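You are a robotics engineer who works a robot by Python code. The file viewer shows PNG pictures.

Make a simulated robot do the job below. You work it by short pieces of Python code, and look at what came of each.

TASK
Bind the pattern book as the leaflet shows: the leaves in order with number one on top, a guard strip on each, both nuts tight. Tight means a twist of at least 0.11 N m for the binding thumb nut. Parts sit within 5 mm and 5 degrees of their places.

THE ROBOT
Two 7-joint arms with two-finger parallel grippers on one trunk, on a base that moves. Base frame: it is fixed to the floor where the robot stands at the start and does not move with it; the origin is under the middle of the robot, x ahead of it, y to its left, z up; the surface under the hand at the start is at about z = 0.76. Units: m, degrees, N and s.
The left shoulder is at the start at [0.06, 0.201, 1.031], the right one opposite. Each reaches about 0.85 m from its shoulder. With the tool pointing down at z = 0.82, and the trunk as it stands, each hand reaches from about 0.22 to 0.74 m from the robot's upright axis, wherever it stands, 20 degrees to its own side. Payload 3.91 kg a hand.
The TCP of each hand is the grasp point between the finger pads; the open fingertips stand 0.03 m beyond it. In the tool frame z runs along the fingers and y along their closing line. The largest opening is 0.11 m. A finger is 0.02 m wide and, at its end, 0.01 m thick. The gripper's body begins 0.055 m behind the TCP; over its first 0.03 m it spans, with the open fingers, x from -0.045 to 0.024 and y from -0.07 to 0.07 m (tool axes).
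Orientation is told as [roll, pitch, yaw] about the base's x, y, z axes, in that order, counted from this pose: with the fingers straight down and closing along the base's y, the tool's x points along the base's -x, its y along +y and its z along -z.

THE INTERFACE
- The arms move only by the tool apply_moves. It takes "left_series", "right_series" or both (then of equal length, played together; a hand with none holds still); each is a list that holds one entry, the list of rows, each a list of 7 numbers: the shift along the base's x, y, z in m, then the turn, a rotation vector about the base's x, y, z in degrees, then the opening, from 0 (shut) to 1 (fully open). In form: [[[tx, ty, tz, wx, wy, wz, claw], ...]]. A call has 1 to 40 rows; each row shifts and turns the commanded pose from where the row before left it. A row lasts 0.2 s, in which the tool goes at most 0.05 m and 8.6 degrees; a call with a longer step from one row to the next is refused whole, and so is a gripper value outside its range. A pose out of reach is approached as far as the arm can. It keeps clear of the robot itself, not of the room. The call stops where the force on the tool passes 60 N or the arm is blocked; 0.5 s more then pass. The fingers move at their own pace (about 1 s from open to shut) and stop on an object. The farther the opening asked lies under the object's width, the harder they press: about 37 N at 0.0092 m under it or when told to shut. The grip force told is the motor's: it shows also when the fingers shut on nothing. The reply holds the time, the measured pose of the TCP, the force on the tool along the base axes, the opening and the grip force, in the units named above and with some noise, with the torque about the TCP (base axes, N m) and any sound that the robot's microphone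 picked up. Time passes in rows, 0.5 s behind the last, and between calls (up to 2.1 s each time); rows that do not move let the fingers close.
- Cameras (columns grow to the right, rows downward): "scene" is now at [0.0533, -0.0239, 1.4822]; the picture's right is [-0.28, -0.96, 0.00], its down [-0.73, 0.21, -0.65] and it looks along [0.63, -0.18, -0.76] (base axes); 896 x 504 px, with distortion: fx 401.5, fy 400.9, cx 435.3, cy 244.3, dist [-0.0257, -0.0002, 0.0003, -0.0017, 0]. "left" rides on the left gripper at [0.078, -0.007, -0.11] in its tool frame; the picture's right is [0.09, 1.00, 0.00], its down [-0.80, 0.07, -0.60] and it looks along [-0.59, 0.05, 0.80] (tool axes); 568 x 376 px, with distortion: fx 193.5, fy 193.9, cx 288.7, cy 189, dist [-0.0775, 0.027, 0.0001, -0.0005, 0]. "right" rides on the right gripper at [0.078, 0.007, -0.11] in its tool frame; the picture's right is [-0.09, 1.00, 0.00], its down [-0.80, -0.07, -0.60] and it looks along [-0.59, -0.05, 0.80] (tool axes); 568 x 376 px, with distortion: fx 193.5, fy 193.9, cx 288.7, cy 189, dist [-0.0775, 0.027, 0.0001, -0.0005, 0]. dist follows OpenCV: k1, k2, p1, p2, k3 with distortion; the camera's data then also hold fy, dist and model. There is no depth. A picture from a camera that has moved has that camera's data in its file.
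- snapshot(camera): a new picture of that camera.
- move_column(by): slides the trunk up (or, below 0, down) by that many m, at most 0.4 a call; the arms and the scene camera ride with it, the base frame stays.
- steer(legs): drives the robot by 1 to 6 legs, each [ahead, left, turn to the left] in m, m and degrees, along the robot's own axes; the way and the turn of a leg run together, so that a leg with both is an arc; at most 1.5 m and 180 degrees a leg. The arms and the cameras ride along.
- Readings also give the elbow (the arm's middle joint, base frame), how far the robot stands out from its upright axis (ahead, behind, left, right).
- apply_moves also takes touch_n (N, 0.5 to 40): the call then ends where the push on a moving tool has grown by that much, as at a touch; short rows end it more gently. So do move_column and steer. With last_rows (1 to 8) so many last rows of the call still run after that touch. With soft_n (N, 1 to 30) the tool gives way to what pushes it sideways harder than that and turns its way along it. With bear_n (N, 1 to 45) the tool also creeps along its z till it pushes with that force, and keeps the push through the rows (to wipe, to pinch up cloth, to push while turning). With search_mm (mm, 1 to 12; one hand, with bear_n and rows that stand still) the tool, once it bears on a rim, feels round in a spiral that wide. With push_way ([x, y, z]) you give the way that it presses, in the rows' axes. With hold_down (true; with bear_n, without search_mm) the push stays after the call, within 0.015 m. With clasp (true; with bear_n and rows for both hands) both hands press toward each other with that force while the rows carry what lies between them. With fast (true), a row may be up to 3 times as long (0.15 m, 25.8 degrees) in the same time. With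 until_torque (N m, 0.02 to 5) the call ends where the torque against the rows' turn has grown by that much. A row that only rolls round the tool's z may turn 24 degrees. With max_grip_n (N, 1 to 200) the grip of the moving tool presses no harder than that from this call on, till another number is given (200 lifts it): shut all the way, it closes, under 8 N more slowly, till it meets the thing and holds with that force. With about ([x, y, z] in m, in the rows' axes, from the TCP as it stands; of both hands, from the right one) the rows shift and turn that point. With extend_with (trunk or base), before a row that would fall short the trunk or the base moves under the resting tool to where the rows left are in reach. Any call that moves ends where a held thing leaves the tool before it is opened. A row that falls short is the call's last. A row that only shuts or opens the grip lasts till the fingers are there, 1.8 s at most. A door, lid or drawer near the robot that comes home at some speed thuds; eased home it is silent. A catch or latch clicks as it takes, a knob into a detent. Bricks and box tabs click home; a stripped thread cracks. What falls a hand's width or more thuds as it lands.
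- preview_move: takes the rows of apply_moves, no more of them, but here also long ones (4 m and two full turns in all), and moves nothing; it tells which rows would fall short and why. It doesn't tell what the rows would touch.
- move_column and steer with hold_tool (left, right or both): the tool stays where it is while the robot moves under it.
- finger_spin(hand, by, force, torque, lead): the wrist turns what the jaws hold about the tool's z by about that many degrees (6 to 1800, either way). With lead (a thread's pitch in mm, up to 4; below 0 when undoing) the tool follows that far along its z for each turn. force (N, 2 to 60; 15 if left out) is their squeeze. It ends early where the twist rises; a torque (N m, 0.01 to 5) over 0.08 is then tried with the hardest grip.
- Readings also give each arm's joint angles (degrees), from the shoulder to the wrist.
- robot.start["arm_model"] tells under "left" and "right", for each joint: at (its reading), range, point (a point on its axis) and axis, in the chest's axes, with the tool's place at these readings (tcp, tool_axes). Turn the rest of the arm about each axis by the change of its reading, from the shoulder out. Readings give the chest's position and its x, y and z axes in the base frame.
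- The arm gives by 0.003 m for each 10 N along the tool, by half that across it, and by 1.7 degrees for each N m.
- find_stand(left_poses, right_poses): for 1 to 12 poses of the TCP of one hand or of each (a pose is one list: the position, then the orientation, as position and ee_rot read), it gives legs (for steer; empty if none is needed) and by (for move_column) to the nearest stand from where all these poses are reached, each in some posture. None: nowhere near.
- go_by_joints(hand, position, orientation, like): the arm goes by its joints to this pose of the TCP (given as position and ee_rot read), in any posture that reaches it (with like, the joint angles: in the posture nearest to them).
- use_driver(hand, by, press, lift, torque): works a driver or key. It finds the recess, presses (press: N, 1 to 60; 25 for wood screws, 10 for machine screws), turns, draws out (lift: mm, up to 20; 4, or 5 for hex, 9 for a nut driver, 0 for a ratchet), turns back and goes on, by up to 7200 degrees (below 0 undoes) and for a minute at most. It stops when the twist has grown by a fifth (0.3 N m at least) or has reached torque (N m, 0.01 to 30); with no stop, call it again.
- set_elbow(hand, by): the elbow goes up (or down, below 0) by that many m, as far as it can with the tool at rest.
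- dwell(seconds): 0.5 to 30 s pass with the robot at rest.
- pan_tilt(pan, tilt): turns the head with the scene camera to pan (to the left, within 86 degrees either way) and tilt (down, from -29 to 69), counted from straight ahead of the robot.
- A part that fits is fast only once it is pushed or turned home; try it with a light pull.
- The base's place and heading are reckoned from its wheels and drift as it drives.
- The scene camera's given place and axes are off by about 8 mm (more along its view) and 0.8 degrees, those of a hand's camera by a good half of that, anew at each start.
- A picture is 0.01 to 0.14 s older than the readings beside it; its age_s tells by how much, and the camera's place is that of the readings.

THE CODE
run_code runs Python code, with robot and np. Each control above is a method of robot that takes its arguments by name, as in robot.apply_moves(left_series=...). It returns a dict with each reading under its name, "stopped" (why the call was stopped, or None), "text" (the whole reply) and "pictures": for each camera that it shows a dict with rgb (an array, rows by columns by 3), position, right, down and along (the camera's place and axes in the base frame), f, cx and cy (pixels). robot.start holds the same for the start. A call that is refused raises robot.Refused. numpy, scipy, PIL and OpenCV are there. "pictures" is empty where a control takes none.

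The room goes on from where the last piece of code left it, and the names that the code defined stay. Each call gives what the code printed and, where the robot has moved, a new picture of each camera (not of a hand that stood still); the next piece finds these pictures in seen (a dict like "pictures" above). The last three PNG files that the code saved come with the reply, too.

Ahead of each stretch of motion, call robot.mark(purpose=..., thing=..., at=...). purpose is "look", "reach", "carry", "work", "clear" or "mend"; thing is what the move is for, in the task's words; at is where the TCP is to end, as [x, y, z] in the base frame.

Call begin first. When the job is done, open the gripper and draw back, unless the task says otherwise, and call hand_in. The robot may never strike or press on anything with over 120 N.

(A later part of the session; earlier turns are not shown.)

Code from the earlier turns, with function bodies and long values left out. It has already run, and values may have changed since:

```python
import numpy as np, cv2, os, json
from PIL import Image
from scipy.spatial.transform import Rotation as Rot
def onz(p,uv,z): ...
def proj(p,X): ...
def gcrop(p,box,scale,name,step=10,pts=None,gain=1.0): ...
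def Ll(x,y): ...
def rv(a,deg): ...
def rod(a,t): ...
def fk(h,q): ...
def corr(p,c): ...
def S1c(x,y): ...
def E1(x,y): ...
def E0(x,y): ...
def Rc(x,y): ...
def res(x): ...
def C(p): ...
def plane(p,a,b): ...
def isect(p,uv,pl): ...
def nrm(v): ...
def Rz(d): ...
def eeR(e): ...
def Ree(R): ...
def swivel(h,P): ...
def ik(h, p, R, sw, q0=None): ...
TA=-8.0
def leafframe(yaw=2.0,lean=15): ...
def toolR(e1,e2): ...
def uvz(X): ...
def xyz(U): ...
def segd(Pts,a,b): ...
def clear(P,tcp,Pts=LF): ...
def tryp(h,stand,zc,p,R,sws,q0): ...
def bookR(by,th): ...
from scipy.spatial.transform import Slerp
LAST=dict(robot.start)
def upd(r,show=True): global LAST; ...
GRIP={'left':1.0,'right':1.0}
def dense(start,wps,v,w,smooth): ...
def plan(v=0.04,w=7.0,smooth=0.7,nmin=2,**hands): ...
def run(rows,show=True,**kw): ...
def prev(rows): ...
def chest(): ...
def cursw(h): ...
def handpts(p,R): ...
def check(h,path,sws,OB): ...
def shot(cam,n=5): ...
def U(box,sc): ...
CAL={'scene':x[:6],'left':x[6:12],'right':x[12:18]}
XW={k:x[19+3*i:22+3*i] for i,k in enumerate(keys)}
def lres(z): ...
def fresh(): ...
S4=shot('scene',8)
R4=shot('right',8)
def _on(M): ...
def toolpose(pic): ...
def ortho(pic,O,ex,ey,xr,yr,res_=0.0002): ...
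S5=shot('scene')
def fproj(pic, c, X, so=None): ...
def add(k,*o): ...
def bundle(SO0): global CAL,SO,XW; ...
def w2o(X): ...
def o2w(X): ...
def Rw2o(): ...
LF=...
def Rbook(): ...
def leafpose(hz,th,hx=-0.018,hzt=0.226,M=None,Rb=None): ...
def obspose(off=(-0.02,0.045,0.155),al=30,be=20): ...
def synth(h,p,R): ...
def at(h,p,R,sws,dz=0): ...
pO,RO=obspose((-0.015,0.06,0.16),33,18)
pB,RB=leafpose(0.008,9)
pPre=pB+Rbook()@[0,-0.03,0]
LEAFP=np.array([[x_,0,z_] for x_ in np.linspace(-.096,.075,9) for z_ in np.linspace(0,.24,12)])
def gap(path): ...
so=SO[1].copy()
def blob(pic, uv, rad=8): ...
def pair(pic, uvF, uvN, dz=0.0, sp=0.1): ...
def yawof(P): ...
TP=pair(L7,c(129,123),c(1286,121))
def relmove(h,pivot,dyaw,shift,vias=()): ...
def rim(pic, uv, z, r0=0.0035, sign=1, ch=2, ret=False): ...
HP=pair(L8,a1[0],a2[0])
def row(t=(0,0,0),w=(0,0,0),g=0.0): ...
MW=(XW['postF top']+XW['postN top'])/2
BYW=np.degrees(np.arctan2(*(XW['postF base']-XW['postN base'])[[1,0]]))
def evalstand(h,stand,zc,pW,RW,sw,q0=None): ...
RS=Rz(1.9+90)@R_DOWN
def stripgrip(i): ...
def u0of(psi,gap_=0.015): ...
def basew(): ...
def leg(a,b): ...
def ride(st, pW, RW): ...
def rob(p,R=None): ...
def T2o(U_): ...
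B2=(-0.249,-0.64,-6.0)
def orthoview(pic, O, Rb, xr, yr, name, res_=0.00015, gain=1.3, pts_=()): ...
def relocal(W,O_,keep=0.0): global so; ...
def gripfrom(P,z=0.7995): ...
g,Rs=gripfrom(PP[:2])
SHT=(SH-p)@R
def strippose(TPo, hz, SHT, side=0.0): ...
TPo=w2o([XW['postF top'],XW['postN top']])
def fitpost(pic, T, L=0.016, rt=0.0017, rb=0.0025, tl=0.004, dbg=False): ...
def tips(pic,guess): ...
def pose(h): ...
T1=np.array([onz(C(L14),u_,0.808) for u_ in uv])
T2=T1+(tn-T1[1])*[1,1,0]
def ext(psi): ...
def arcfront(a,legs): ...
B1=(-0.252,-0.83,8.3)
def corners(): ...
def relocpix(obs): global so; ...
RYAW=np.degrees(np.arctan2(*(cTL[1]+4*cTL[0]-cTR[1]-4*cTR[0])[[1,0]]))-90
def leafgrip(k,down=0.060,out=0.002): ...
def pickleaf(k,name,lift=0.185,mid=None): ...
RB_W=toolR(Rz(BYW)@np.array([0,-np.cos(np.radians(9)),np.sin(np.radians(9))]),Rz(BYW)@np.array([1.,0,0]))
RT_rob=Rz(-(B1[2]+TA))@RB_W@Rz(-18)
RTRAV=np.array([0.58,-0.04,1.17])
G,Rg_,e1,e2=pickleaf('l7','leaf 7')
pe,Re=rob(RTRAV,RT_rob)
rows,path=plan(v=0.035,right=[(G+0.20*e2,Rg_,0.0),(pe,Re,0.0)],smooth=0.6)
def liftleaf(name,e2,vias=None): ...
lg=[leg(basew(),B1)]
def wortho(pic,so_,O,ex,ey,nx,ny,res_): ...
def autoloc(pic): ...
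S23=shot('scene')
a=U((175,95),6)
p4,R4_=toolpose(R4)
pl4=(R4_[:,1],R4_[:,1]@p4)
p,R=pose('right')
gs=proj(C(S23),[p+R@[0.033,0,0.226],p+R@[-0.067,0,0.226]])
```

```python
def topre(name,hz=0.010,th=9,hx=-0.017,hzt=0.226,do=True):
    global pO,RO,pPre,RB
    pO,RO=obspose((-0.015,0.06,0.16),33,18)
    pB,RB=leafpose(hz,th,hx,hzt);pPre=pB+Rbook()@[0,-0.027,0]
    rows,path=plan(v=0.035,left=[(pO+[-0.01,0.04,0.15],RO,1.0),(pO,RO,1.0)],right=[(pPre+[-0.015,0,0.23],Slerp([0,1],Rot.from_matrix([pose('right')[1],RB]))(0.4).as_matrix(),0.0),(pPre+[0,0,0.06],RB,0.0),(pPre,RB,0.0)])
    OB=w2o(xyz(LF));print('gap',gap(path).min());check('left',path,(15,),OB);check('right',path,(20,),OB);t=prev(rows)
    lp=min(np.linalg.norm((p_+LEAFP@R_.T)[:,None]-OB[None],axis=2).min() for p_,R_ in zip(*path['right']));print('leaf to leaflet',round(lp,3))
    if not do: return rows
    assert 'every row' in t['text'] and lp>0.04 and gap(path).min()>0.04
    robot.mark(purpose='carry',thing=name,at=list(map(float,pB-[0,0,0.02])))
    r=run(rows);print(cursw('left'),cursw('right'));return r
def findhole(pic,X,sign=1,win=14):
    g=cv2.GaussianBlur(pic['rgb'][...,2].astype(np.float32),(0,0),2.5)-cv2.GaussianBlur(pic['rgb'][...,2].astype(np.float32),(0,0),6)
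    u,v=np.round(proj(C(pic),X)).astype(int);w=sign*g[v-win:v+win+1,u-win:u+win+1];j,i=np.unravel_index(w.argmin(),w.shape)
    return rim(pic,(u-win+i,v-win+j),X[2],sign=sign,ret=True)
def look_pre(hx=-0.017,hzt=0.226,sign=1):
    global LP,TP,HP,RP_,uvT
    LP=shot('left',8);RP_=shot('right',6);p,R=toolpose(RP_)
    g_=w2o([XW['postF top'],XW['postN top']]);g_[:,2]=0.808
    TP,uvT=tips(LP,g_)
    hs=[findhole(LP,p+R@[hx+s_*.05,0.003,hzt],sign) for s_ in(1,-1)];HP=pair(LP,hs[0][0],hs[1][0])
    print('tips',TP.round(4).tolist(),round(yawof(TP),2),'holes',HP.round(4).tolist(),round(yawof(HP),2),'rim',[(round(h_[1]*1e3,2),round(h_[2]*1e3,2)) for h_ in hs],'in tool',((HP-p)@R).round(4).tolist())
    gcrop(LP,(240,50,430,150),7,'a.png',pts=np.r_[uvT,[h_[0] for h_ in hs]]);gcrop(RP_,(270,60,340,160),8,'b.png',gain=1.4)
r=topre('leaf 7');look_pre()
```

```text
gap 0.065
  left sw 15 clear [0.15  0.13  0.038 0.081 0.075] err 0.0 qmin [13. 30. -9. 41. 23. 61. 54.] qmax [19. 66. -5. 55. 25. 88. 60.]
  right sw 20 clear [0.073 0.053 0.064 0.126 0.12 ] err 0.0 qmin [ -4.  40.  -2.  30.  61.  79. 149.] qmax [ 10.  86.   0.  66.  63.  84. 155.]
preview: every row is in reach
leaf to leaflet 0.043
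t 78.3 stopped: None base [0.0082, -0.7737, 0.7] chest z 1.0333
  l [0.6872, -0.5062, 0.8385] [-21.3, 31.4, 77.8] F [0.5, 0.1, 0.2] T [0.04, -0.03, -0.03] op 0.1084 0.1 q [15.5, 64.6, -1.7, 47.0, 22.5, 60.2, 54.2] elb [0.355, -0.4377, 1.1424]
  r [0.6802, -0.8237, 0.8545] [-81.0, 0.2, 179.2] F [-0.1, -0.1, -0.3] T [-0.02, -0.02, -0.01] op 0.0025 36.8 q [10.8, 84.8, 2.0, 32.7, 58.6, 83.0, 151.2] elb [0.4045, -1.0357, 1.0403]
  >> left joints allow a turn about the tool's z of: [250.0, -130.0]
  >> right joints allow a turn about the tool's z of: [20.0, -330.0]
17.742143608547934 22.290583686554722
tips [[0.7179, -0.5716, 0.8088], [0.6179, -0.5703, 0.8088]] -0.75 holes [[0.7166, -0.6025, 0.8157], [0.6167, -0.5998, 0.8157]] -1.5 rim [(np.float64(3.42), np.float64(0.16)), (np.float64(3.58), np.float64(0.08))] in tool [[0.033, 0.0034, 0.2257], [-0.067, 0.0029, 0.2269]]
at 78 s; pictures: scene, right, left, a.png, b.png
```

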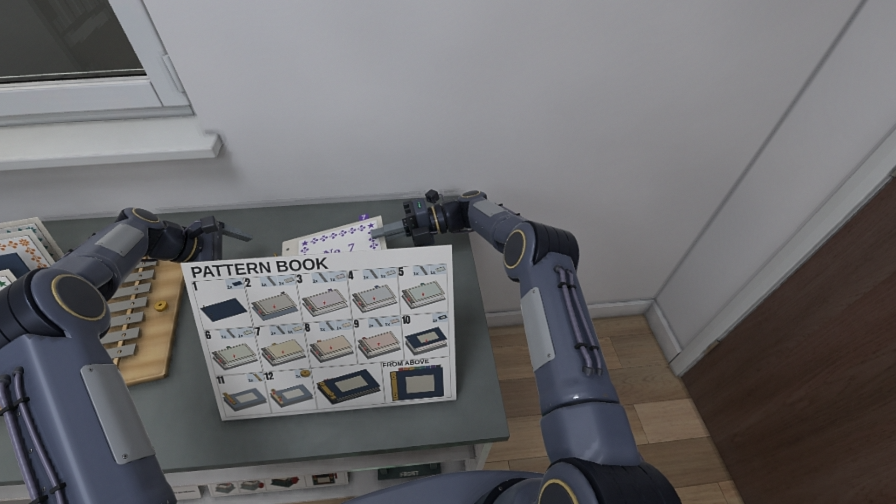

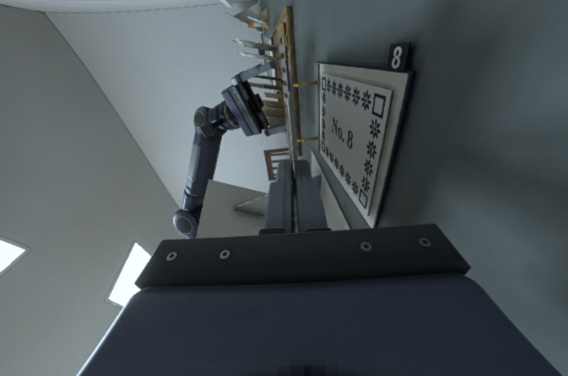

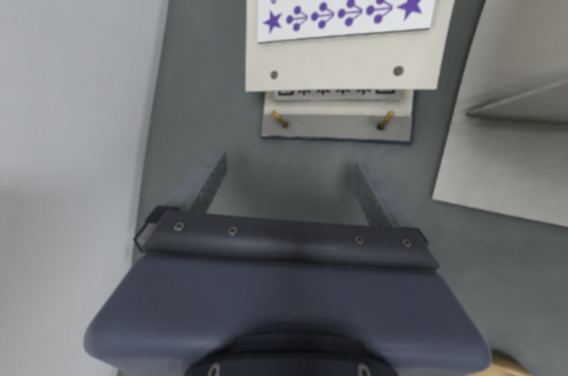

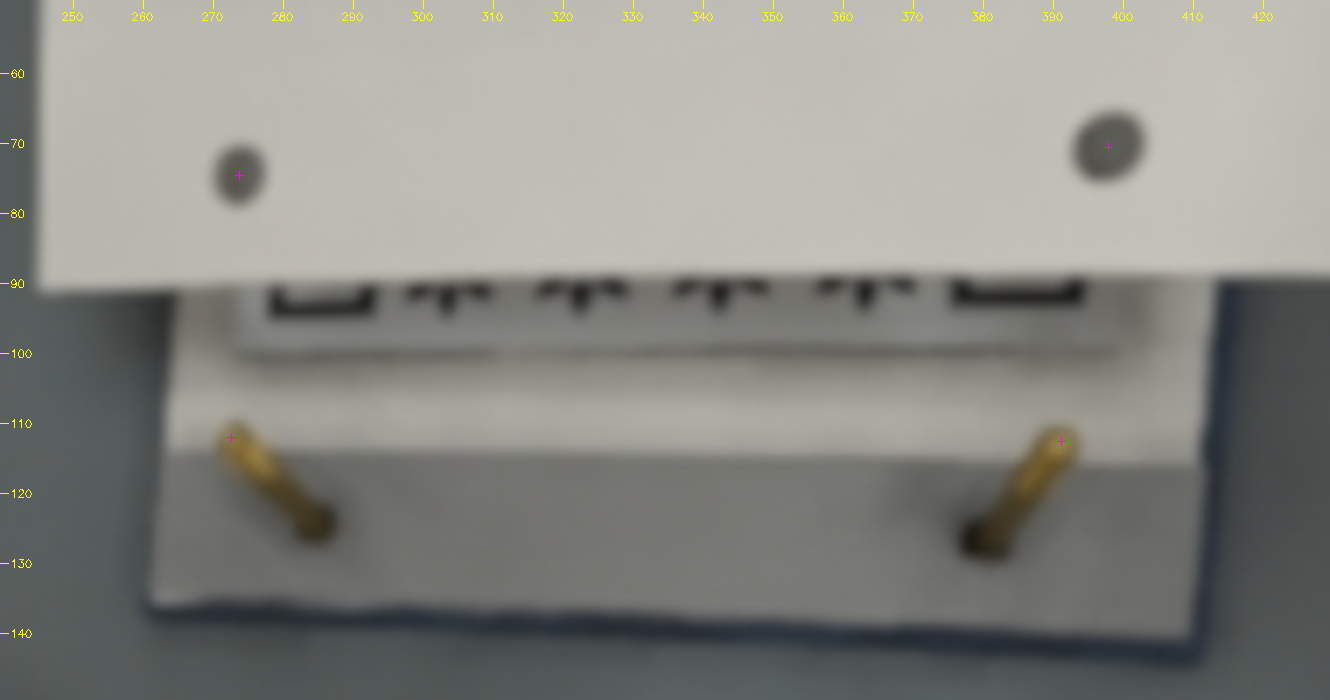

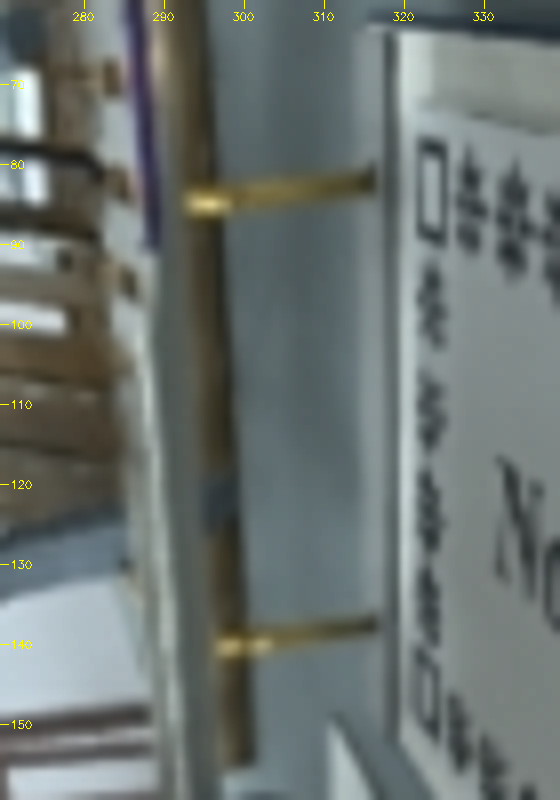

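```python
def slide(hz=0.0035,up=0.0):
    sh=TP.mean(0)-HP.mean(0);sh[2]+=hz;dz=sh[2]
    wp=relmove('right',HP.mean(0),yawof(TP)-yawof(HP),sh,[(0.7,[0,0,-0.7*dz+up])])
    rows,path=plan(v=0.012,smooth=0.3,right=wp);return run(rows)
def look_over(sign=1):
    global LO,HP
    LO=shot('left',8)
    assert np.abs(LO['position']-LP['position']).max()<0.0015,(LO['position']-LP['position'])
    print('cam moved',(LO['position']-LP['position'])*1e3)
    hs=[findhole(LO,T_+[0,0,0.003],sign,win=6) for T_ in TP];HP=pair(LO,hs[0][0],hs[1][0])
    print('holes - tips mm',((HP-TP)*1e3).round(2).tolist(),'rim',[(round(h_[1]*1e3,2),round(h_[2]*1e3,2)) for h_ in hs])
    gcrop(LO,(258,95,408,130),9,'a.png',step=5,pts=np.r_[proj(C(LO),TP),[h_[0] for h_ in hs]])
r=slide();look_over()
```

```text
t 79.4 stopped: None base [0.0082, -0.7737, 0.7] chest z 1.0333
  l [0.6873, -0.5059, 0.8386] [-21.3, 31.4, 77.8] F [-0.1, 0.1, 0.0] T [0.01, -0.01, -0.01] op 0.1084 0.2 q [15.5, 64.6, -1.8, 47.0, 22.5, 60.2, 54.2] elb [0.355, -0.4377, 1.1424]
  r [0.6853, -0.7924, 0.8498] [-80.8, 0.1, 179.8] F [0.0, 0.6, -0.6] T [-0.03, -0.03, -0.02] op 0.0025 37.4 q [8.3, 88.0, 2.5, 28.7, 58.6, 81.8, 153.2] elb [0.4027, -1.0151, 1.0265]
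  >> right joints allow a turn about the tool's z of: [20.0, -330.0]
cam moved [0.1 0.2 0.2]
holes - tips mm [[1.08, 0.35, 1.86], [1.08, 0.47, 1.86]] rim [(np.float64(3.21), np.float64(0.15)), (np.float64(3.32), np.float64(0.08))]
at 79 s; pictures: scene, right, a.png
```

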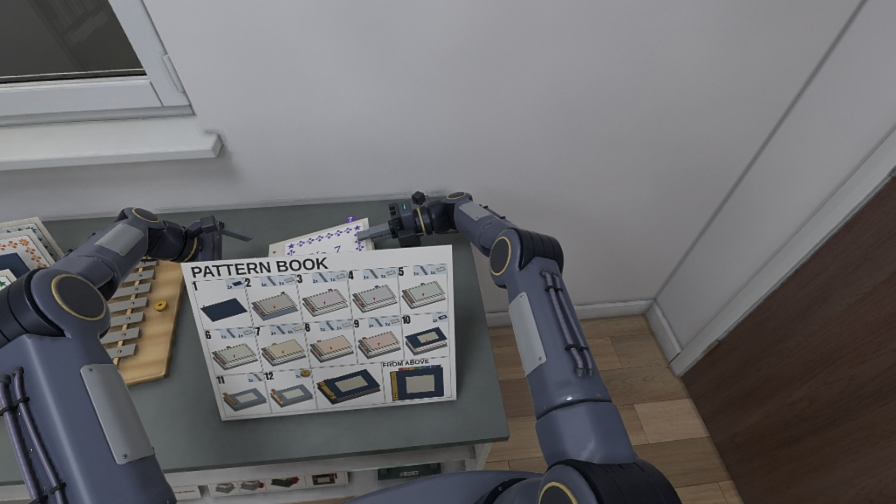

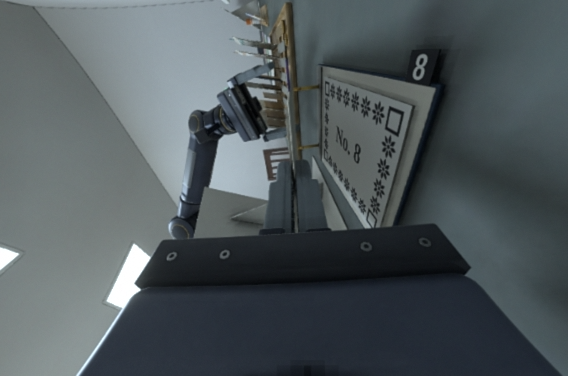

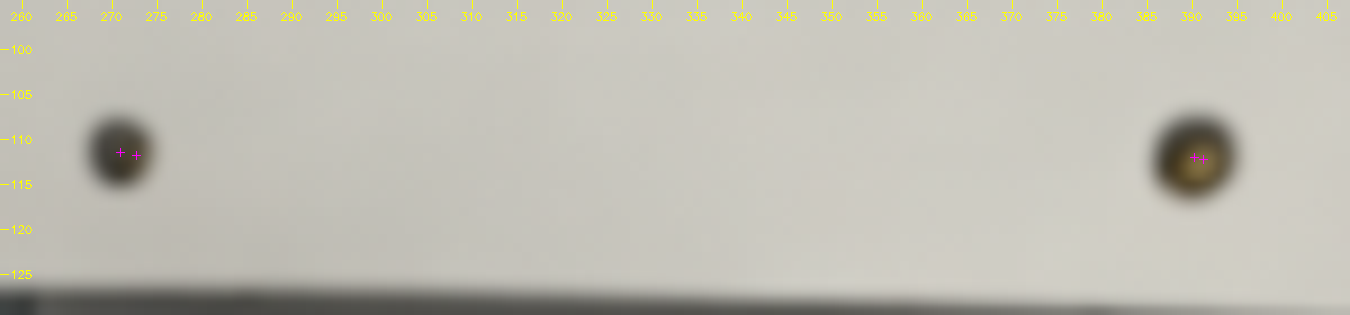

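```python
def thread(name,depth=0.014):
    global LT
    sh=(TP-HP).mean(0);tot=depth-sh[2];z0=pose('right')[0][2];tot=min(tot,z0-0.8325)
    robot.mark(purpose='carry',thing=name,at=list(map(float,pose('right')[0]+[0,0,-tot])))
    r=run({'right':[row([sh[0],sh[1],-0.0003]),row([0,0,-0.0015]),row([0,0,-0.003]),row([0,0,-(tot-.0048)*.55]),row([0,0,-(tot-.0048)*.45])]})
    LT=shot('left',4);gcrop(LT,(250,90,415,145),8,'a.png',step=5,pts=proj(C(LT),TP));return r
r=thread('leaf 7')
```

```text
t 80.7 stopped: None base [0.0082, -0.7737, 0.7] chest z 1.0333
  l [0.6873, -0.506, 0.8386] [-21.3, 31.4, 77.8] F [0.3, -0.5, -0.1] T [0.0, -0.01, 0.03] op 0.1084 0.0 q [15.5, 64.6, -1.8, 47.0, 22.5, 60.2, 54.2] elb [0.355, -0.4377, 1.1424]
  r [0.6847, -0.7936, 0.8328] [-80.7, 0.2, 179.7] F [-0.4, -0.5, -0.5] T [-0.06, 0.02, -0.01] op 0.0025 36.6 q [8.8, 90.4, 2.5, 26.3, 58.4, 82.2, 152.9] elb [0.4027, -1.0139, 1.0115]
  >> right joints allow a turn about the tool's z of: [20.0, -330.0]
at 81 s; pictures: scene, right, a.png
```

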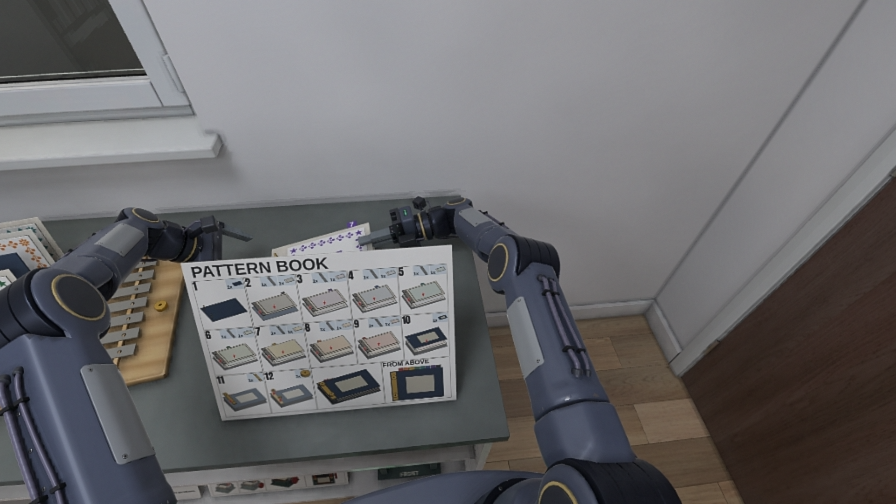

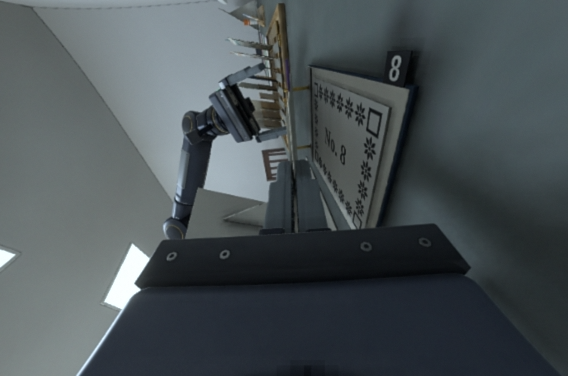

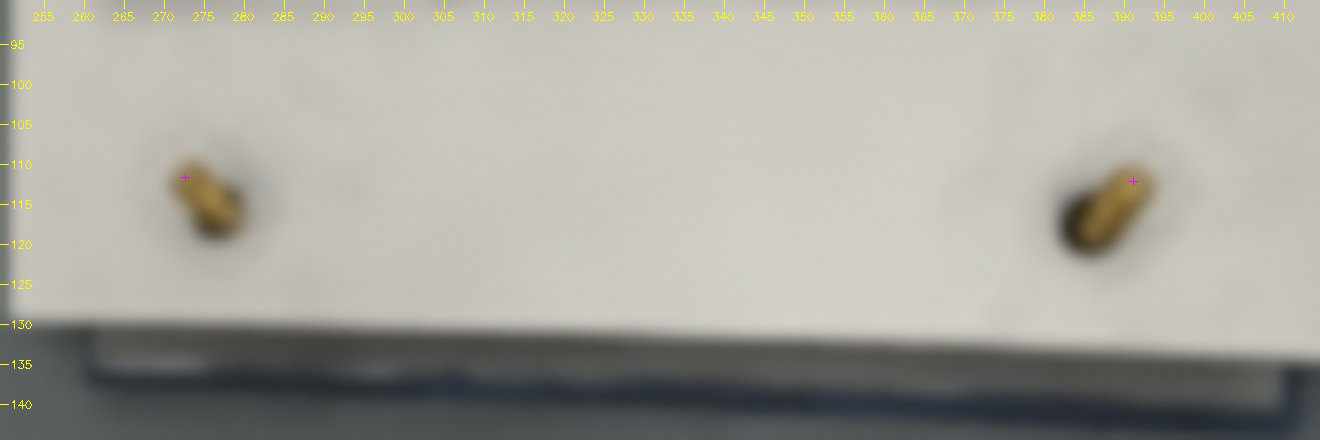

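```python
RG_rob=Rz(-(8.3+TA))@toolR(*leafframe(RYAW,14.6)[:2])
def release(name,nbelow,st,i,RRrob=None,pRrob=(0.58,-0.08,1.15),tgt=None,op_l=0.247,zs=None):
    p,R=pose('right');back=-R[:,2];zs=0.764+0.003*nbelow if zs is None else zs;og=float(np.clip(2*(p[2]-zs-0.028)/0.11,0.2,0.75))
    pre=[row(g=og*.3),row(g=og*.65),row(g=og),row(0.006*back,g=og),row(0.014*back,g=og),row(0.02*back,g=og)]
    hov,RH=(stripgrip(i)+[0,-0.005,0.125],RS) if tgt is None else tgt
    pLh,RLh=ride(st,hov,RH);pRt,RRt=rob(pRrob,RG_rob if RRrob is None else RRrob)
    pl_,Rl=pose('left');p1=p+0.04*back
    Rm=Slerp([0,1],Rot.from_matrix([Rl,RLh]))(0.35).as_matrix();Rm2=Slerp([0,1],Rot.from_matrix([R,RRt]))(0.55).as_matrix()
    G0=GRIP['right'];GRIP['right']=og
    global pose
    _pose=pose;pose=lambda h:(p1,R) if h=='right' else (pl_,Rl)
    try: rows,path=plan(left=[(T2o([0.34,-0.38,0.915]),Rm,0.7),(pLh,RLh,op_l)],right=[(p1+0.01*back+[0,0,0.06],R,og),(p1+[-0.02,0,0.24],Rm2,0.35),(pRt,RRt,0.19)])
    finally: pose=_pose;GRIP['right']=G0
    OB=w2o(xyz(LF));check('left',path,(12,),OB);check('right',path,(20,),OB)
    rows={'left':[row(g=1.0)]*len(pre)+rows['left'],'right':pre+rows['right']};t=prev(rows);assert 'every row' in t['text']
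    robot.mark(purpose='clear',thing=name,at=list(map(float,pRt)))
    r=run(rows);assert r['stopped'] is None
    return r
```

```text
Traceback (most recent call last):
  File "code55", line 11
SyntaxError: name 'pose' is used prior to global declaration
at 81 s; pictures: none, as the robot has not moved
```

```python
def plan(v=0.04,w=7.0,smooth=0.7,nmin=2,start=None,**hands):
    D={h:dense((start[h] if start and h in start else (*pose(h),GRIP[h])),wps,v,w,smooth) for h,wps in hands.items() if wps}
    Tm=max(d[3] for d in D.values());N=max(nmin,int(np.ceil(Tm))+(2 if Tm>3 else 1))
    sp=np.minimum(1,np.minimum(np.arange(N)+1,N-np.arange(N))/(2.5 if N>4 else 1.5));s_=np.r_[0,np.cumsum(sp)]/sp.sum()
    out={};path={}
    for h,(p,q,o,T) in D.items():
        x=s_*400;I=np.arange(401)
        pp=np.array([np.interp(x,I,c) for c in p.T]).T;rr=Rot.from_quat(np.array([np.interp(x,I,c) for c in q.T]).T);oo=np.interp(x,I,o)
        out[h]=[[*map(float,pp[i+1]-pp[i]),*map(float,np.degrees((rr[i+1]*rr[i].inv()).as_rotvec())),float(np.clip(oo[i+1],0,1))] for i in range(N)]
        path[h]=(pp,rr.as_matrix())
    return out,path
RG_rob=Rz(-(8.3+TA))@toolR(*leafframe(RYAW,14.6)[:2])
def release(name,nbelow,st,i,RRrob=None,pRrob=(0.58,-0.08,1.15),tgt=None,op_l=0.247,zs=None):
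    p,R=pose('right');back=-R[:,2];zs=0.764+0.003*nbelow if zs is None else zs;og=float(np.clip(2*(p[2]-zs-0.028)/0.11,0.2,0.75))
    pre=[row(g=og*.3),row(g=og*.65),row(g=og),row(0.006*back,g=og),row(0.014*back,g=og),row(0.02*back,g=og)]
    hov,RH=(stripgrip(i)+[0,-0.005,0.125],RS) if tgt is None else tgt
    pLh,RLh=ride(st,hov,RH);pRt,RRt=rob(pRrob,RG_rob if RRrob is None else RRrob)
    pl_,Rl=pose('left');p1=p+0.04*back
    Rm=Slerp([0,1],Rot.from_matrix([Rl,RLh]))(0.35).as_matrix();Rm2=Slerp([0,1],Rot.from_matrix([R,RRt]))(0.55).as_matrix()
    rows,path=plan(start={'right':(p1,R,og)},left=[(T2o([0.34,-0.38,0.915]),Rm,0.7),(pLh,RLh,op_l)],right=[(p1+0.01*back+[0,0,0.06],R,og),(p1+[-0.02,0,0.24],Rm2,0.35),(pRt,RRt,0.19)])
    OB=w2o(xyz(LF));check('left',path,(12,),OB);check('right',path,(20,),OB)
    rows={'left':[row(g=1.0)]*len(pre)+rows['left'],'right':pre+rows['right']};t=prev(rows);assert 'every row' in t['text']
    robot.mark(purpose='clear',thing=name,at=list(map(float,pRt)))
    r=run(rows);assert r['stopped'] is None
    return r
def drive(st,purpose,thing,at_,via=()):
    pts_=[basew()]+[np.array(v_) for v_ in via]+[np.array(st)];lg=[leg(a_,b_) for a_,b_ in zip(pts_[:-1],pts_[1:])];fr=arcfront(basew(),lg);print(np.round(lg,3).tolist(),fr);assert fr[0]<0.026
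    robot.mark(purpose=purpose,thing=thing,at=list(map(float,at_)));r=upd(robot.steer(legs=lg));print(basew());return r
r=release('leaf 7',1,B2,2)
r=drive(B2,'reach','guard strip',w2o(stripgrip(2)))
SS=shot('scene');autoloc(SS);LS=shot('left',8)
gcrop(LS,(150,20,400,200),5,'a.png',step=20,pts=proj(C(LS),w2o([XW[f's{i} h{s_}'] for i in range(2,7) for s_ in'LR'])))
```

```text
left sw 12 clear [0.151 0.131 0.039 0.082 0.076] err 0.0 qmin [ 13.  24. -11.  46. -14.  57.  52.] qmax [28. 65. -8. 88. 29. 67. 75.]
  right sw 20 clear [0.069 0.049 0.067 0.11  0.108] err 0.0 qmin [ 4. 43. -1. 23. 60. 86. 84.] qmax [ 12.  90.   0.  66.  70.  89. 154.]
preview: every row is in reach
t 86.5 stopped: None base [0.0082, -0.7737, 0.7] chest z 1.0332
  l [0.4061, -0.2645, 0.9237] [0.0, -0.1, 106.4] F [0.2, 0.2, 0.5] T [0.0, 0.0, -0.05] op 0.0269 0.1 q [13.9, 26.2, -30.5, 88.2, -2.9, 55.6, 66.7] elb [0.2044, -0.4269, 1.3044]
  r [0.5881, -0.8427, 1.1527] [-89.0, 75.1, -176.5] F [0.1, -0.4, -0.5] T [0.02, 0.02, -0.01] op 0.025 0.0 q [12.4, 43.7, 15.4, 66.7, 59.8, 82.7, 87.6] elb [0.3013, -1.0993, 1.2455]
  >> left joints allow a turn about the tool's z of: [260.0, -150.0]
  >> right joints allow a turn about the tool's z of: [80.0, -310.0]
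[[0.007, 0.182, -14.865]] (np.float64(0.0155), array([-0.249, -0.64 , -6.   ]))
t 88.4 stopped: None base [0.0342, -0.59, -14.3] chest z 1.0331
  l [0.5525, -0.2071, 0.9227] [0.1, -0.1, 91.3] F [0.9, -1.0, 0.5] T [0.0, 0.01, 0.01] op 0.0269 0.0 q [13.9, 26.3, -30.5, 88.2, -2.8, 55.6, 66.7] elb [0.3163, -0.3152, 1.3059]
  r [0.576, -0.8131, 1.1524] [-88.9, 75.1, 168.4] F [0.8, 0.1, 0.0] T [0.03, -0.01, 0.03] op 0.0209 0.1 q [12.4, 43.7, 15.4, 66.7, 59.8, 82.8, 87.7] elb [0.2326, -0.988, 1.246]
[-0.2514 -0.6357 -6.1346]
15 patches
base [-0.2514 -0.6353 -6.2898] moved by [ 0.      0.0004 -0.1552] res [-0.2  0.   0.  -0.1  0.  -0.1 -0.2 -0.   0.  -0.   0.1 -0.  -0.1  0.   0.   0.   0.1 -0.  -0.1  0.1 -0.   0.   0.2 -0.  -0.   0.1  0.   0.   0.2  0. ]
at 88 s; pictures: scene, right, left, a.png
```

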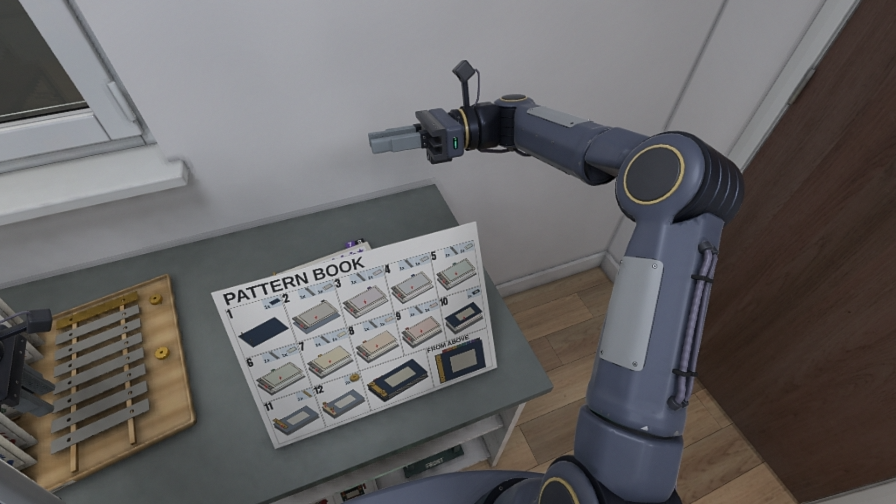

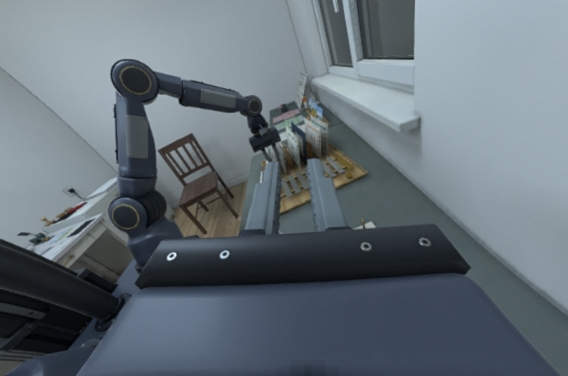

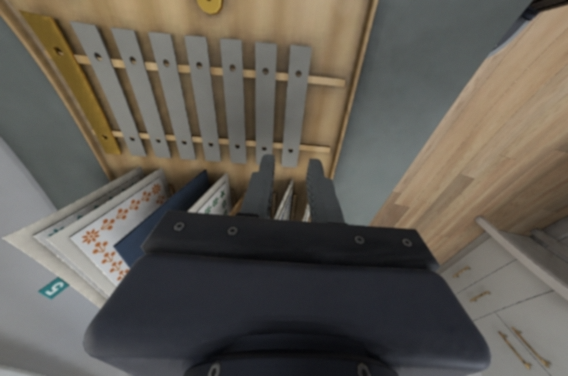

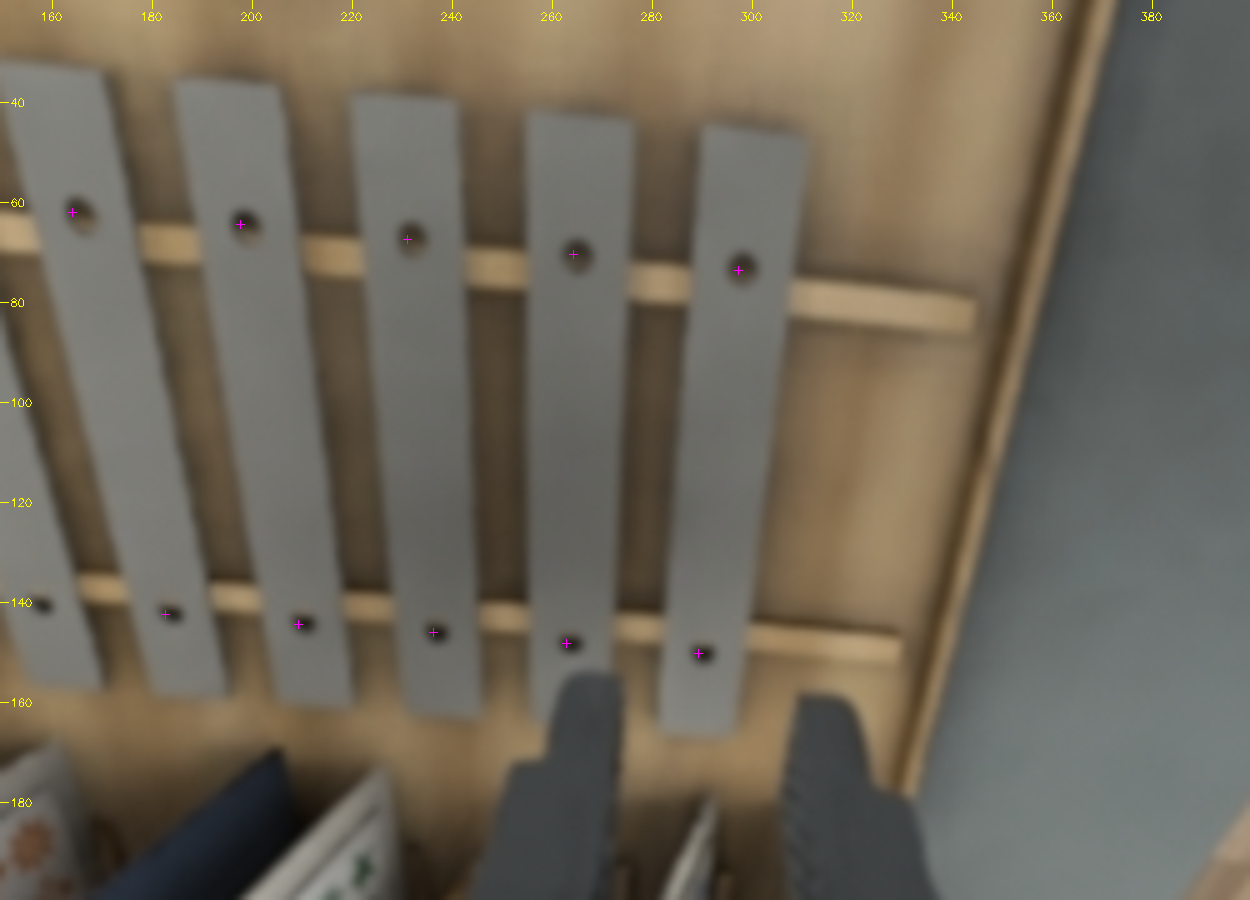

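```python
def meas_strip(pic,i,z=0.7757,ch=None):
    out=[]
    for s_ in'LR':
        X=w2o(XW[f's{i} h{s_}']);X[2]=z
        g=pic['rgb'].astype(np.float32).mean(2) if ch is None else pic['rgb'][...,ch].astype(np.float32)
        g=cv2.GaussianBlur(g,(0,0),2.)-cv2.GaussianBlur(g,(0,0),4.);u,v=np.round(proj(C(pic),X)).astype(int);w=g[v-5:v+6,u-5:u+6];j,i_=np.unravel_index(w.argmin(),w.shape)
        q=rim(pic,(u-5+i_,v-5+j),z,ch=(2 if ch is None else ch),ret=True);out.append(onz(C(pic),q[0],z))
    out=np.array(out);print('strip',out.round(4).tolist(),'len',round(np.linalg.norm(out[0]-out[1]),4),'yaw',round(yawof(out),2),'vs model mm',((out-w2o([XW[f's{i} hL'],XW[f's{i} hR']]))*1e3)[:,:2].round(1).tolist());return out
def above_strip(i,name='guard strip',z=0.7757,ch=None):
    global g,Rs,LS2,PS
    PS=meas_strip(LS,i,z,ch);g,Rs=gripfrom(PS,z+0.0238)
    robot.mark(purpose='reach',thing=name,at=list(map(float,g)))
    rows,path=plan(v=0.035,left=[(g+[0,0,0.018],Rs,0.247)]);r=run(rows)
    LS2=shot('left',8);PS=meas_strip(LS2,i,z,ch);g,Rs=gripfrom(PS,z+0.0238);p,R=toolpose(LS2)
    print('left to go mm',((g-p)*1e3).round(1),'deg',np.degrees(Rot.from_matrix(Rs@R.T).as_rotvec()).round(2))
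    O=p.copy();O[2]=z;orthoview(LS2,O,R@Rz(-90)@np.diag([1,-1,-1]),(-.04,.05),(-.11,.065),'a.png',pts_=PS)
above_strip(2)
```

```text
strip [[0.5474, -0.1675, 0.7757], [0.5504, -0.2675, 0.7757]] len 0.1 yaw 91.68 vs model mm [[-1.5, -0.5], [-0.9, -0.5]]
t 90.0 stopped: None base [0.0341, -0.5901, -14.3] chest z 1.0332
  l [0.5475, -0.1962, 0.819] [-0.2, 0.2, 91.9] F [0.0, 0.1, -0.4] T [0.0, -0.03, -0.01] op 0.0269 0.0 q [22.3, 37.3, -27.2, 90.6, 2.7, 41.3, 61.6] elb [0.3674, -0.301, 1.2571]
  r [0.5767, -0.813, 1.1516] [-89.0, 75.1, 168.3] F [-0.5, -0.4, 0.4] T [0.02, 0.01, 0.0] op 0.0209 0.1 q [12.4, 43.7, 15.4, 66.7, 59.8, 82.8, 87.6] elb [0.2326, -0.988, 1.246]
  >> left joints allow a turn about the tool's z of: [270.0, -150.0]
strip [[0.5471, -0.1673, 0.7757], [0.5499, -0.2675, 0.7757]] len 0.1002 yaw 91.59 vs model mm [[-1.8, -0.3], [-1.4, -0.6]]
left to go mm [  0.5   0.  -19.7] deg [ 0.22  0.04 -0.11]
at 90 s; pictures: scene, left, a.png
```

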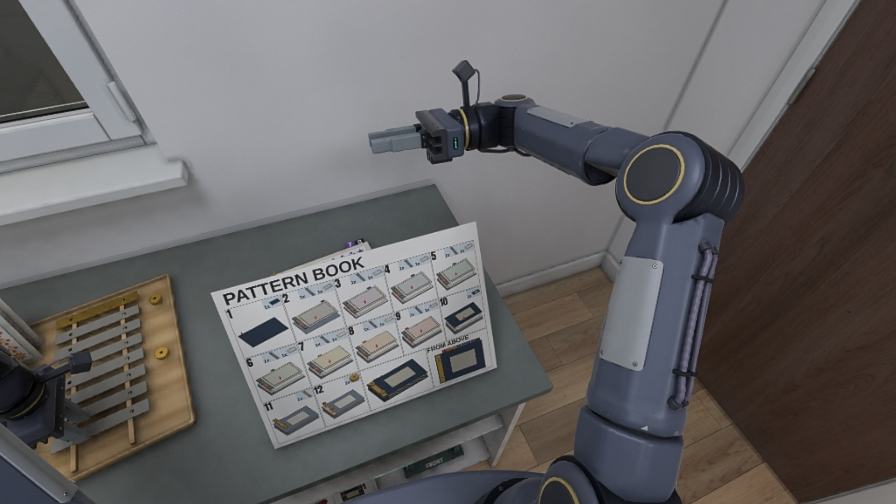

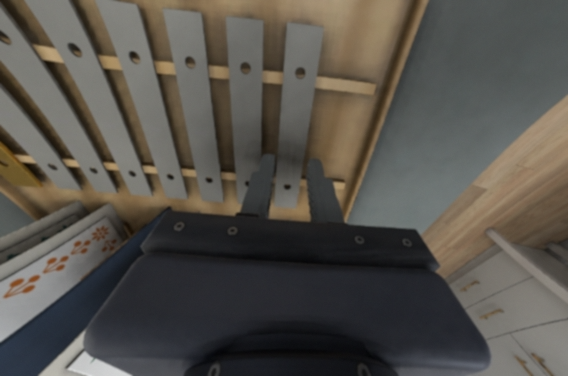

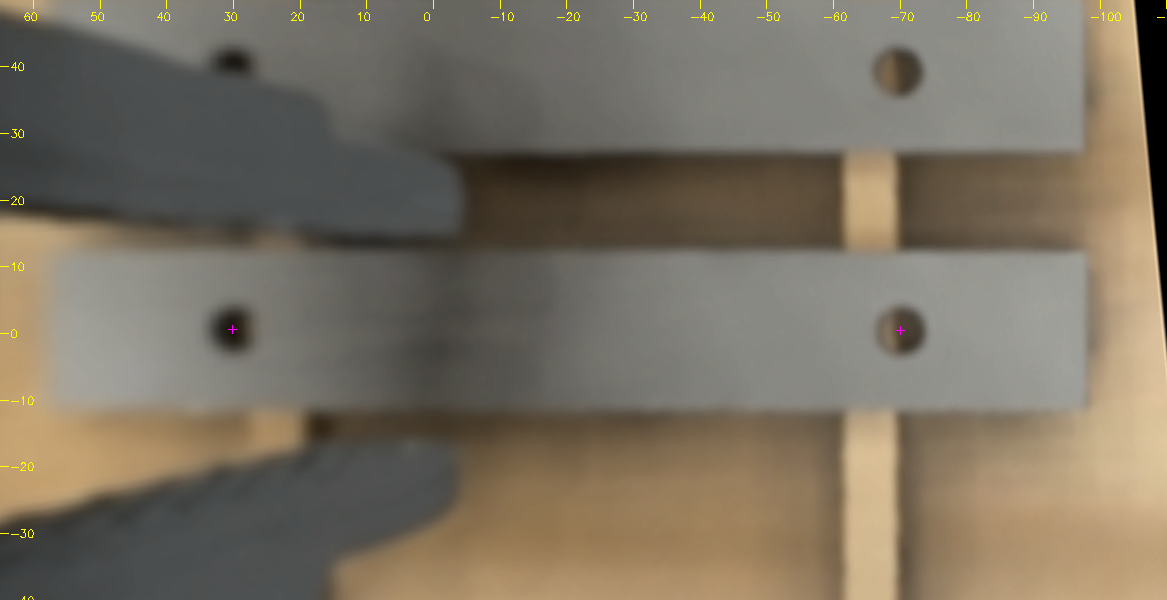

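```python
def held_holes(pic,guess,sign=1,ch=2):
    p,R=toolpose(pic);Hs=p+guess@R.T;hs=[rim(pic,proj(C(pic),X),X[2],sign=sign,ch=ch,ret=True) for X in Hs];P=pair(pic,hs[0][0],hs[1][0]);print('rim',[(h_[0].round(1).tolist(),round(h_[1]*1e3,2),round(h_[2]*1e3,2)) for h_ in hs]);return (P-p)@R
def grip_strip(name='guard strip',f=20,ch=2):
    global SHT,LG
    p,R=pose('left');d_=g-p-[0,0,0.001];w_=np.degrees(Rot.from_matrix(Rs@R.T).as_rotvec())
    r=run({'left':[row([d_[0],d_[1],d_[2]*.3],w_,g=.247),row([0,0,d_[2]*.45],g=.247),row([0,0,d_[2]*.25],g=.247),row(g=.247),row(g=0.0)]},max_grip_n=f)
    assert r['stopped'] is None and 0.021<r['left_opening']<0.026
    LG=shot('left',6);p,R=toolpose(LG);gs=(PS-p)@R;gs[:,1]=0;SHT=held_holes(LG,gs,ch=ch);print('holes in tool',SHT.round(4).tolist())
def carry_strip(name='guard strip',hz=0.008,do=True):
    global TPo
    TPo=w2o([XW['postF top'],XW['postN top']]);TPo[:,2]=0.808
    pA,RA=strippose(TPo,hz,SHT,0.058);pl_,Rl=pose('left');Rm=Slerp([0,1],Rot.from_matrix([Rl,RA]))(0.55).as_matrix()
    u_=uvz(o2w(pl_))[0];rows,path=plan(smooth=.5,left=[(pl_+[0,0,0.045],Rl,0.0,0.025),(T2o([max(0.335,(u_+.39)/2),-0.32,0.865]),Rm,0.0),(pA,RA,0.0)])
    check('left',path,(10,),w2o(xyz(LF)));t=prev(rows);assert 'every row' in t['text']
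    robot.mark(purpose='carry',thing=name,at=list(map(float,strippose(TPo,-0.03,SHT)[0])))
    return run(rows)
def look_side():
    global LA,T1
    LA=shot('left',8);T_,uv=tips(LA,TPo);T1=np.array([onz(C(LA),u_,0.808) for u_ in uv]);p,R=toolpose(LA)
    print('tips',T_.round(4).tolist(),round(yawof(T_),2),'vs model mm',((T1-TPo)*1e3).round(1).tolist())
    gcrop(LA,(180,20,340,225),5,'a.png',pts=np.r_[uv,proj(C(LA),p+SHT@R.T)],gain=1.25)
grip_strip();r=carry_strip();look_side()
```

```text
t 91.9 stopped: None base [0.0341, -0.5901, -14.3] chest z 1.0332
  l [0.5478, -0.1969, 0.7983] [-0.1, -0.3, 91.8] F [-0.5, -0.7, 0.6] T [-0.02, 0.03, -0.01] op 0.0229 18.3 q [23.3, 40.0, -26.8, 90.3, 3.3, 38.6, 61.3] elb [0.3781, -0.2975, 1.2467]
  r [0.5768, -0.8129, 1.1515] [-89.0, 75.1, 168.3] F [-0.1, -0.9, -0.7] T [0.03, -0.03, -0.02] op 0.0209 0.0 q [12.4, 43.7, 15.4, 66.7, 59.8, 82.8, 87.6] elb [0.2326, -0.988, 1.246]
  >> left joints allow a turn about the tool's z of: [270.0, -150.0]
rim [([287.0, 200.3], np.float64(3.15), np.float64(0.07)), ([302.5, 77.3], np.float64(3.75), np.float64(0.06))]
holes in tool [[-0.0306, -0.0002, 0.0224], [0.0694, 0.0005, 0.022]]
  left sw 10 clear [0.155 0.135 0.053 0.087 0.073] err 0.0 qmin [ -3.  33. -13.  63. -16.  40.  16.] qmax [ 35.  58.  -8.  90. -12.  59.  76.]
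preview: every row is in reach
t 96.5 stopped: None base [0.0341, -0.5901, -14.3] chest z 1.0337
  l [0.6879, -0.5119, 0.8382] [0.1, -0.1, -0.7] F [0.7, -0.6, -0.1] T [-0.02, -0.01, 0.04] op 0.0229 18.0 q [-0.3, 57.2, -7.1, 63.7, -16.5, 59.0, 18.7] elb [0.43, -0.4241, 1.2023]
  r [0.5765, -0.8132, 1.1521] [-89.1, 75.1, 168.2] F [0.4, -0.5, 0.0] T [0.02, 0.02, 0.03] op 0.0209 0.1 q [12.4, 43.6, 15.4, 66.9, 59.8, 82.7, 87.6] elb [0.2306, -0.9853, 1.2465]
  >> left joints allow a turn about the tool's z of: [210.0, -180.0]
tips [[0.7167, -0.57, 0.8085], [0.6167, -0.5683, 0.8085]] -0.99 vs model mm [[-0.9, 1.5, 0.0], [-0.9, 1.4, 0.0]]
at 97 s; pictures: scene, left, a.png
```

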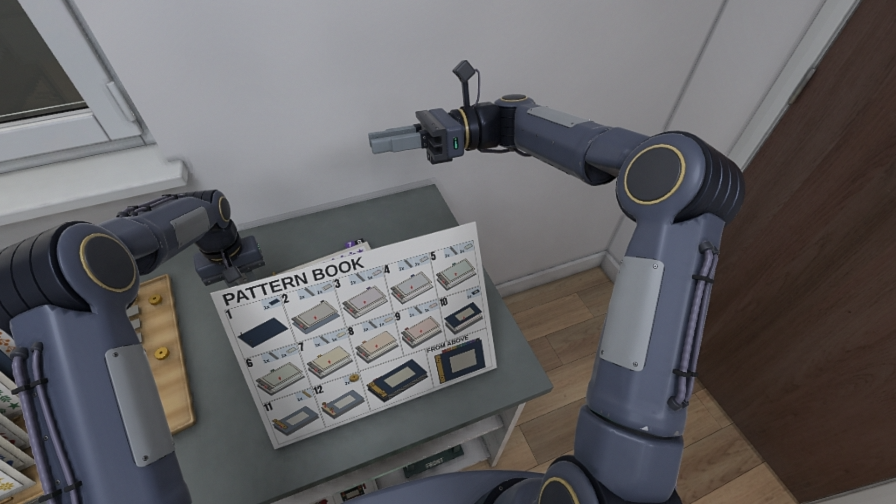

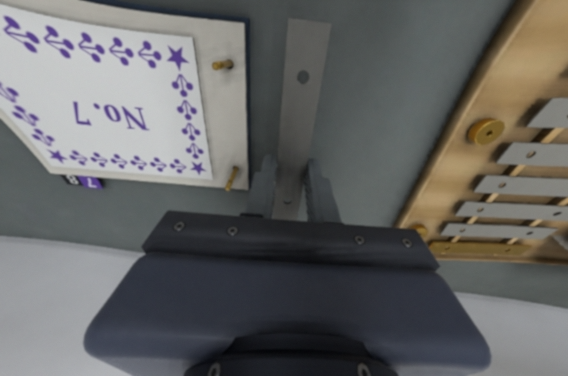

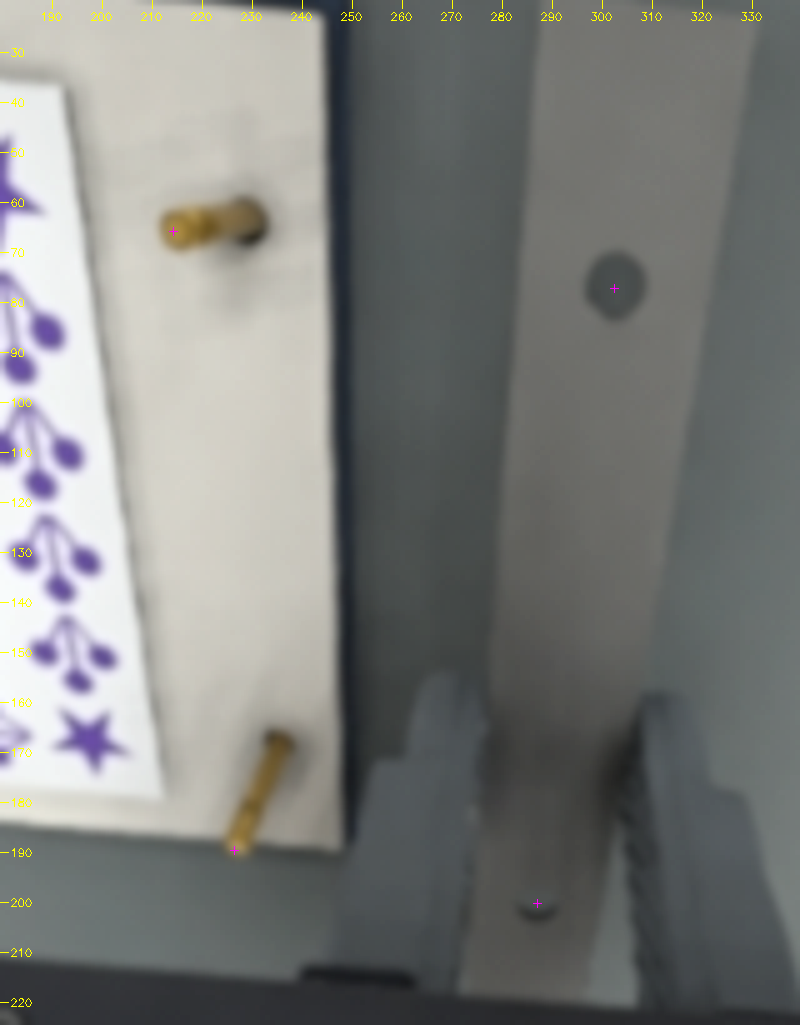

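```python
def slide_strip(hz=0.006,ff=(-0.0012,-0.0013)):
    p,R=pose('left');pA,RA=strippose(T1,hz,SHT);pA=pA+Rz(LAST['robot x, y, heading'][2]+14.3)@[ff[0],ff[1],0]
    rows,path=plan(v=0.02,smooth=.3,left=[(pA+(p-pA)*[.25,.25,1],RA,0.0),(pA,RA,0.0)]);return run(rows)
def look_through(T=None):
    global LH,T2
    T=T1 if T is None else T
    LH=shot('left',8);p,R=toolpose(LH);Hh=p+SHT@R.T
    im=LH['rgb'].astype(float);ch=cv2.GaussianBlur(im[...,0]-im[...,2],(0,0),1.);u,v=np.round(proj(C(LH),Hh[1])).astype(int)
    w=ch[v-8:v+9,u-8:u+9];w=np.clip(w-(np.median(w)+w.max())/2,0,None);yy,xx=np.mgrid[v-8:v+9,u-8:u+9];c_=np.array([(w*xx).sum(),(w*yy).sum()])/w.sum()
    tn=onz(C(LH),c_,0.808);T2=T+(tn-T[1])*[1,1,0]
    print('holes-tips by arm mm',((Hh-T)*1e3).round(2).tolist(),'by sight',((Hh-T2)*1e3).round(2).tolist())
    A_=[]
    for X in Hh[::-1]:
        u,v=np.round(proj(C(LH),X)).astype(int);gcrop(LH,(u-18,v-18,u+18,v+18),14,'t.png',step=5,pts=np.r_[proj(C(LH),T),[c_]],gain=1.6);A_.append(np.array(Image.open('t.png')))
    os.remove('t.png');Image.fromarray(np.hstack(A_)).save('a.png')
r=slide_strip();look_through()
```

```text
t 97.9 stopped: None base [0.0341, -0.5901, -14.3] chest z 1.0337
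  l [0.6851, -0.5704, 0.8348] [0.1, -0.1, -0.7] F [0.1, 1.5, -0.3] T [0.02, 0.02, 0.0] op 0.0229 18.1 q [-5.6, 61.3, -7.1, 60.0, -16.1, 60.5, 23.9] elb [0.4332, -0.4602, 1.1928]
  r [0.5765, -0.8133, 1.1521] [-89.2, 75.1, 168.2] F [-0.6, 0.2, 0.9] T [-0.02, 0.04, 0.01] op 0.0209 0.0 q [12.5, 43.6, 15.4, 66.9, 59.8, 82.7, 87.6] elb [0.2306, -0.9853, 1.2465]
  >> left joints allow a turn about the tool's z of: [210.0, -170.0]
holes-tips by arm mm [[-1.34, -1.09, 5.09], [-0.96, -1.18, 5.55]] by sight [[-1.49, -0.92, 5.09], [-1.11, -1.01, 5.55]]
at 98 s; pictures: scene, left, a.png
```

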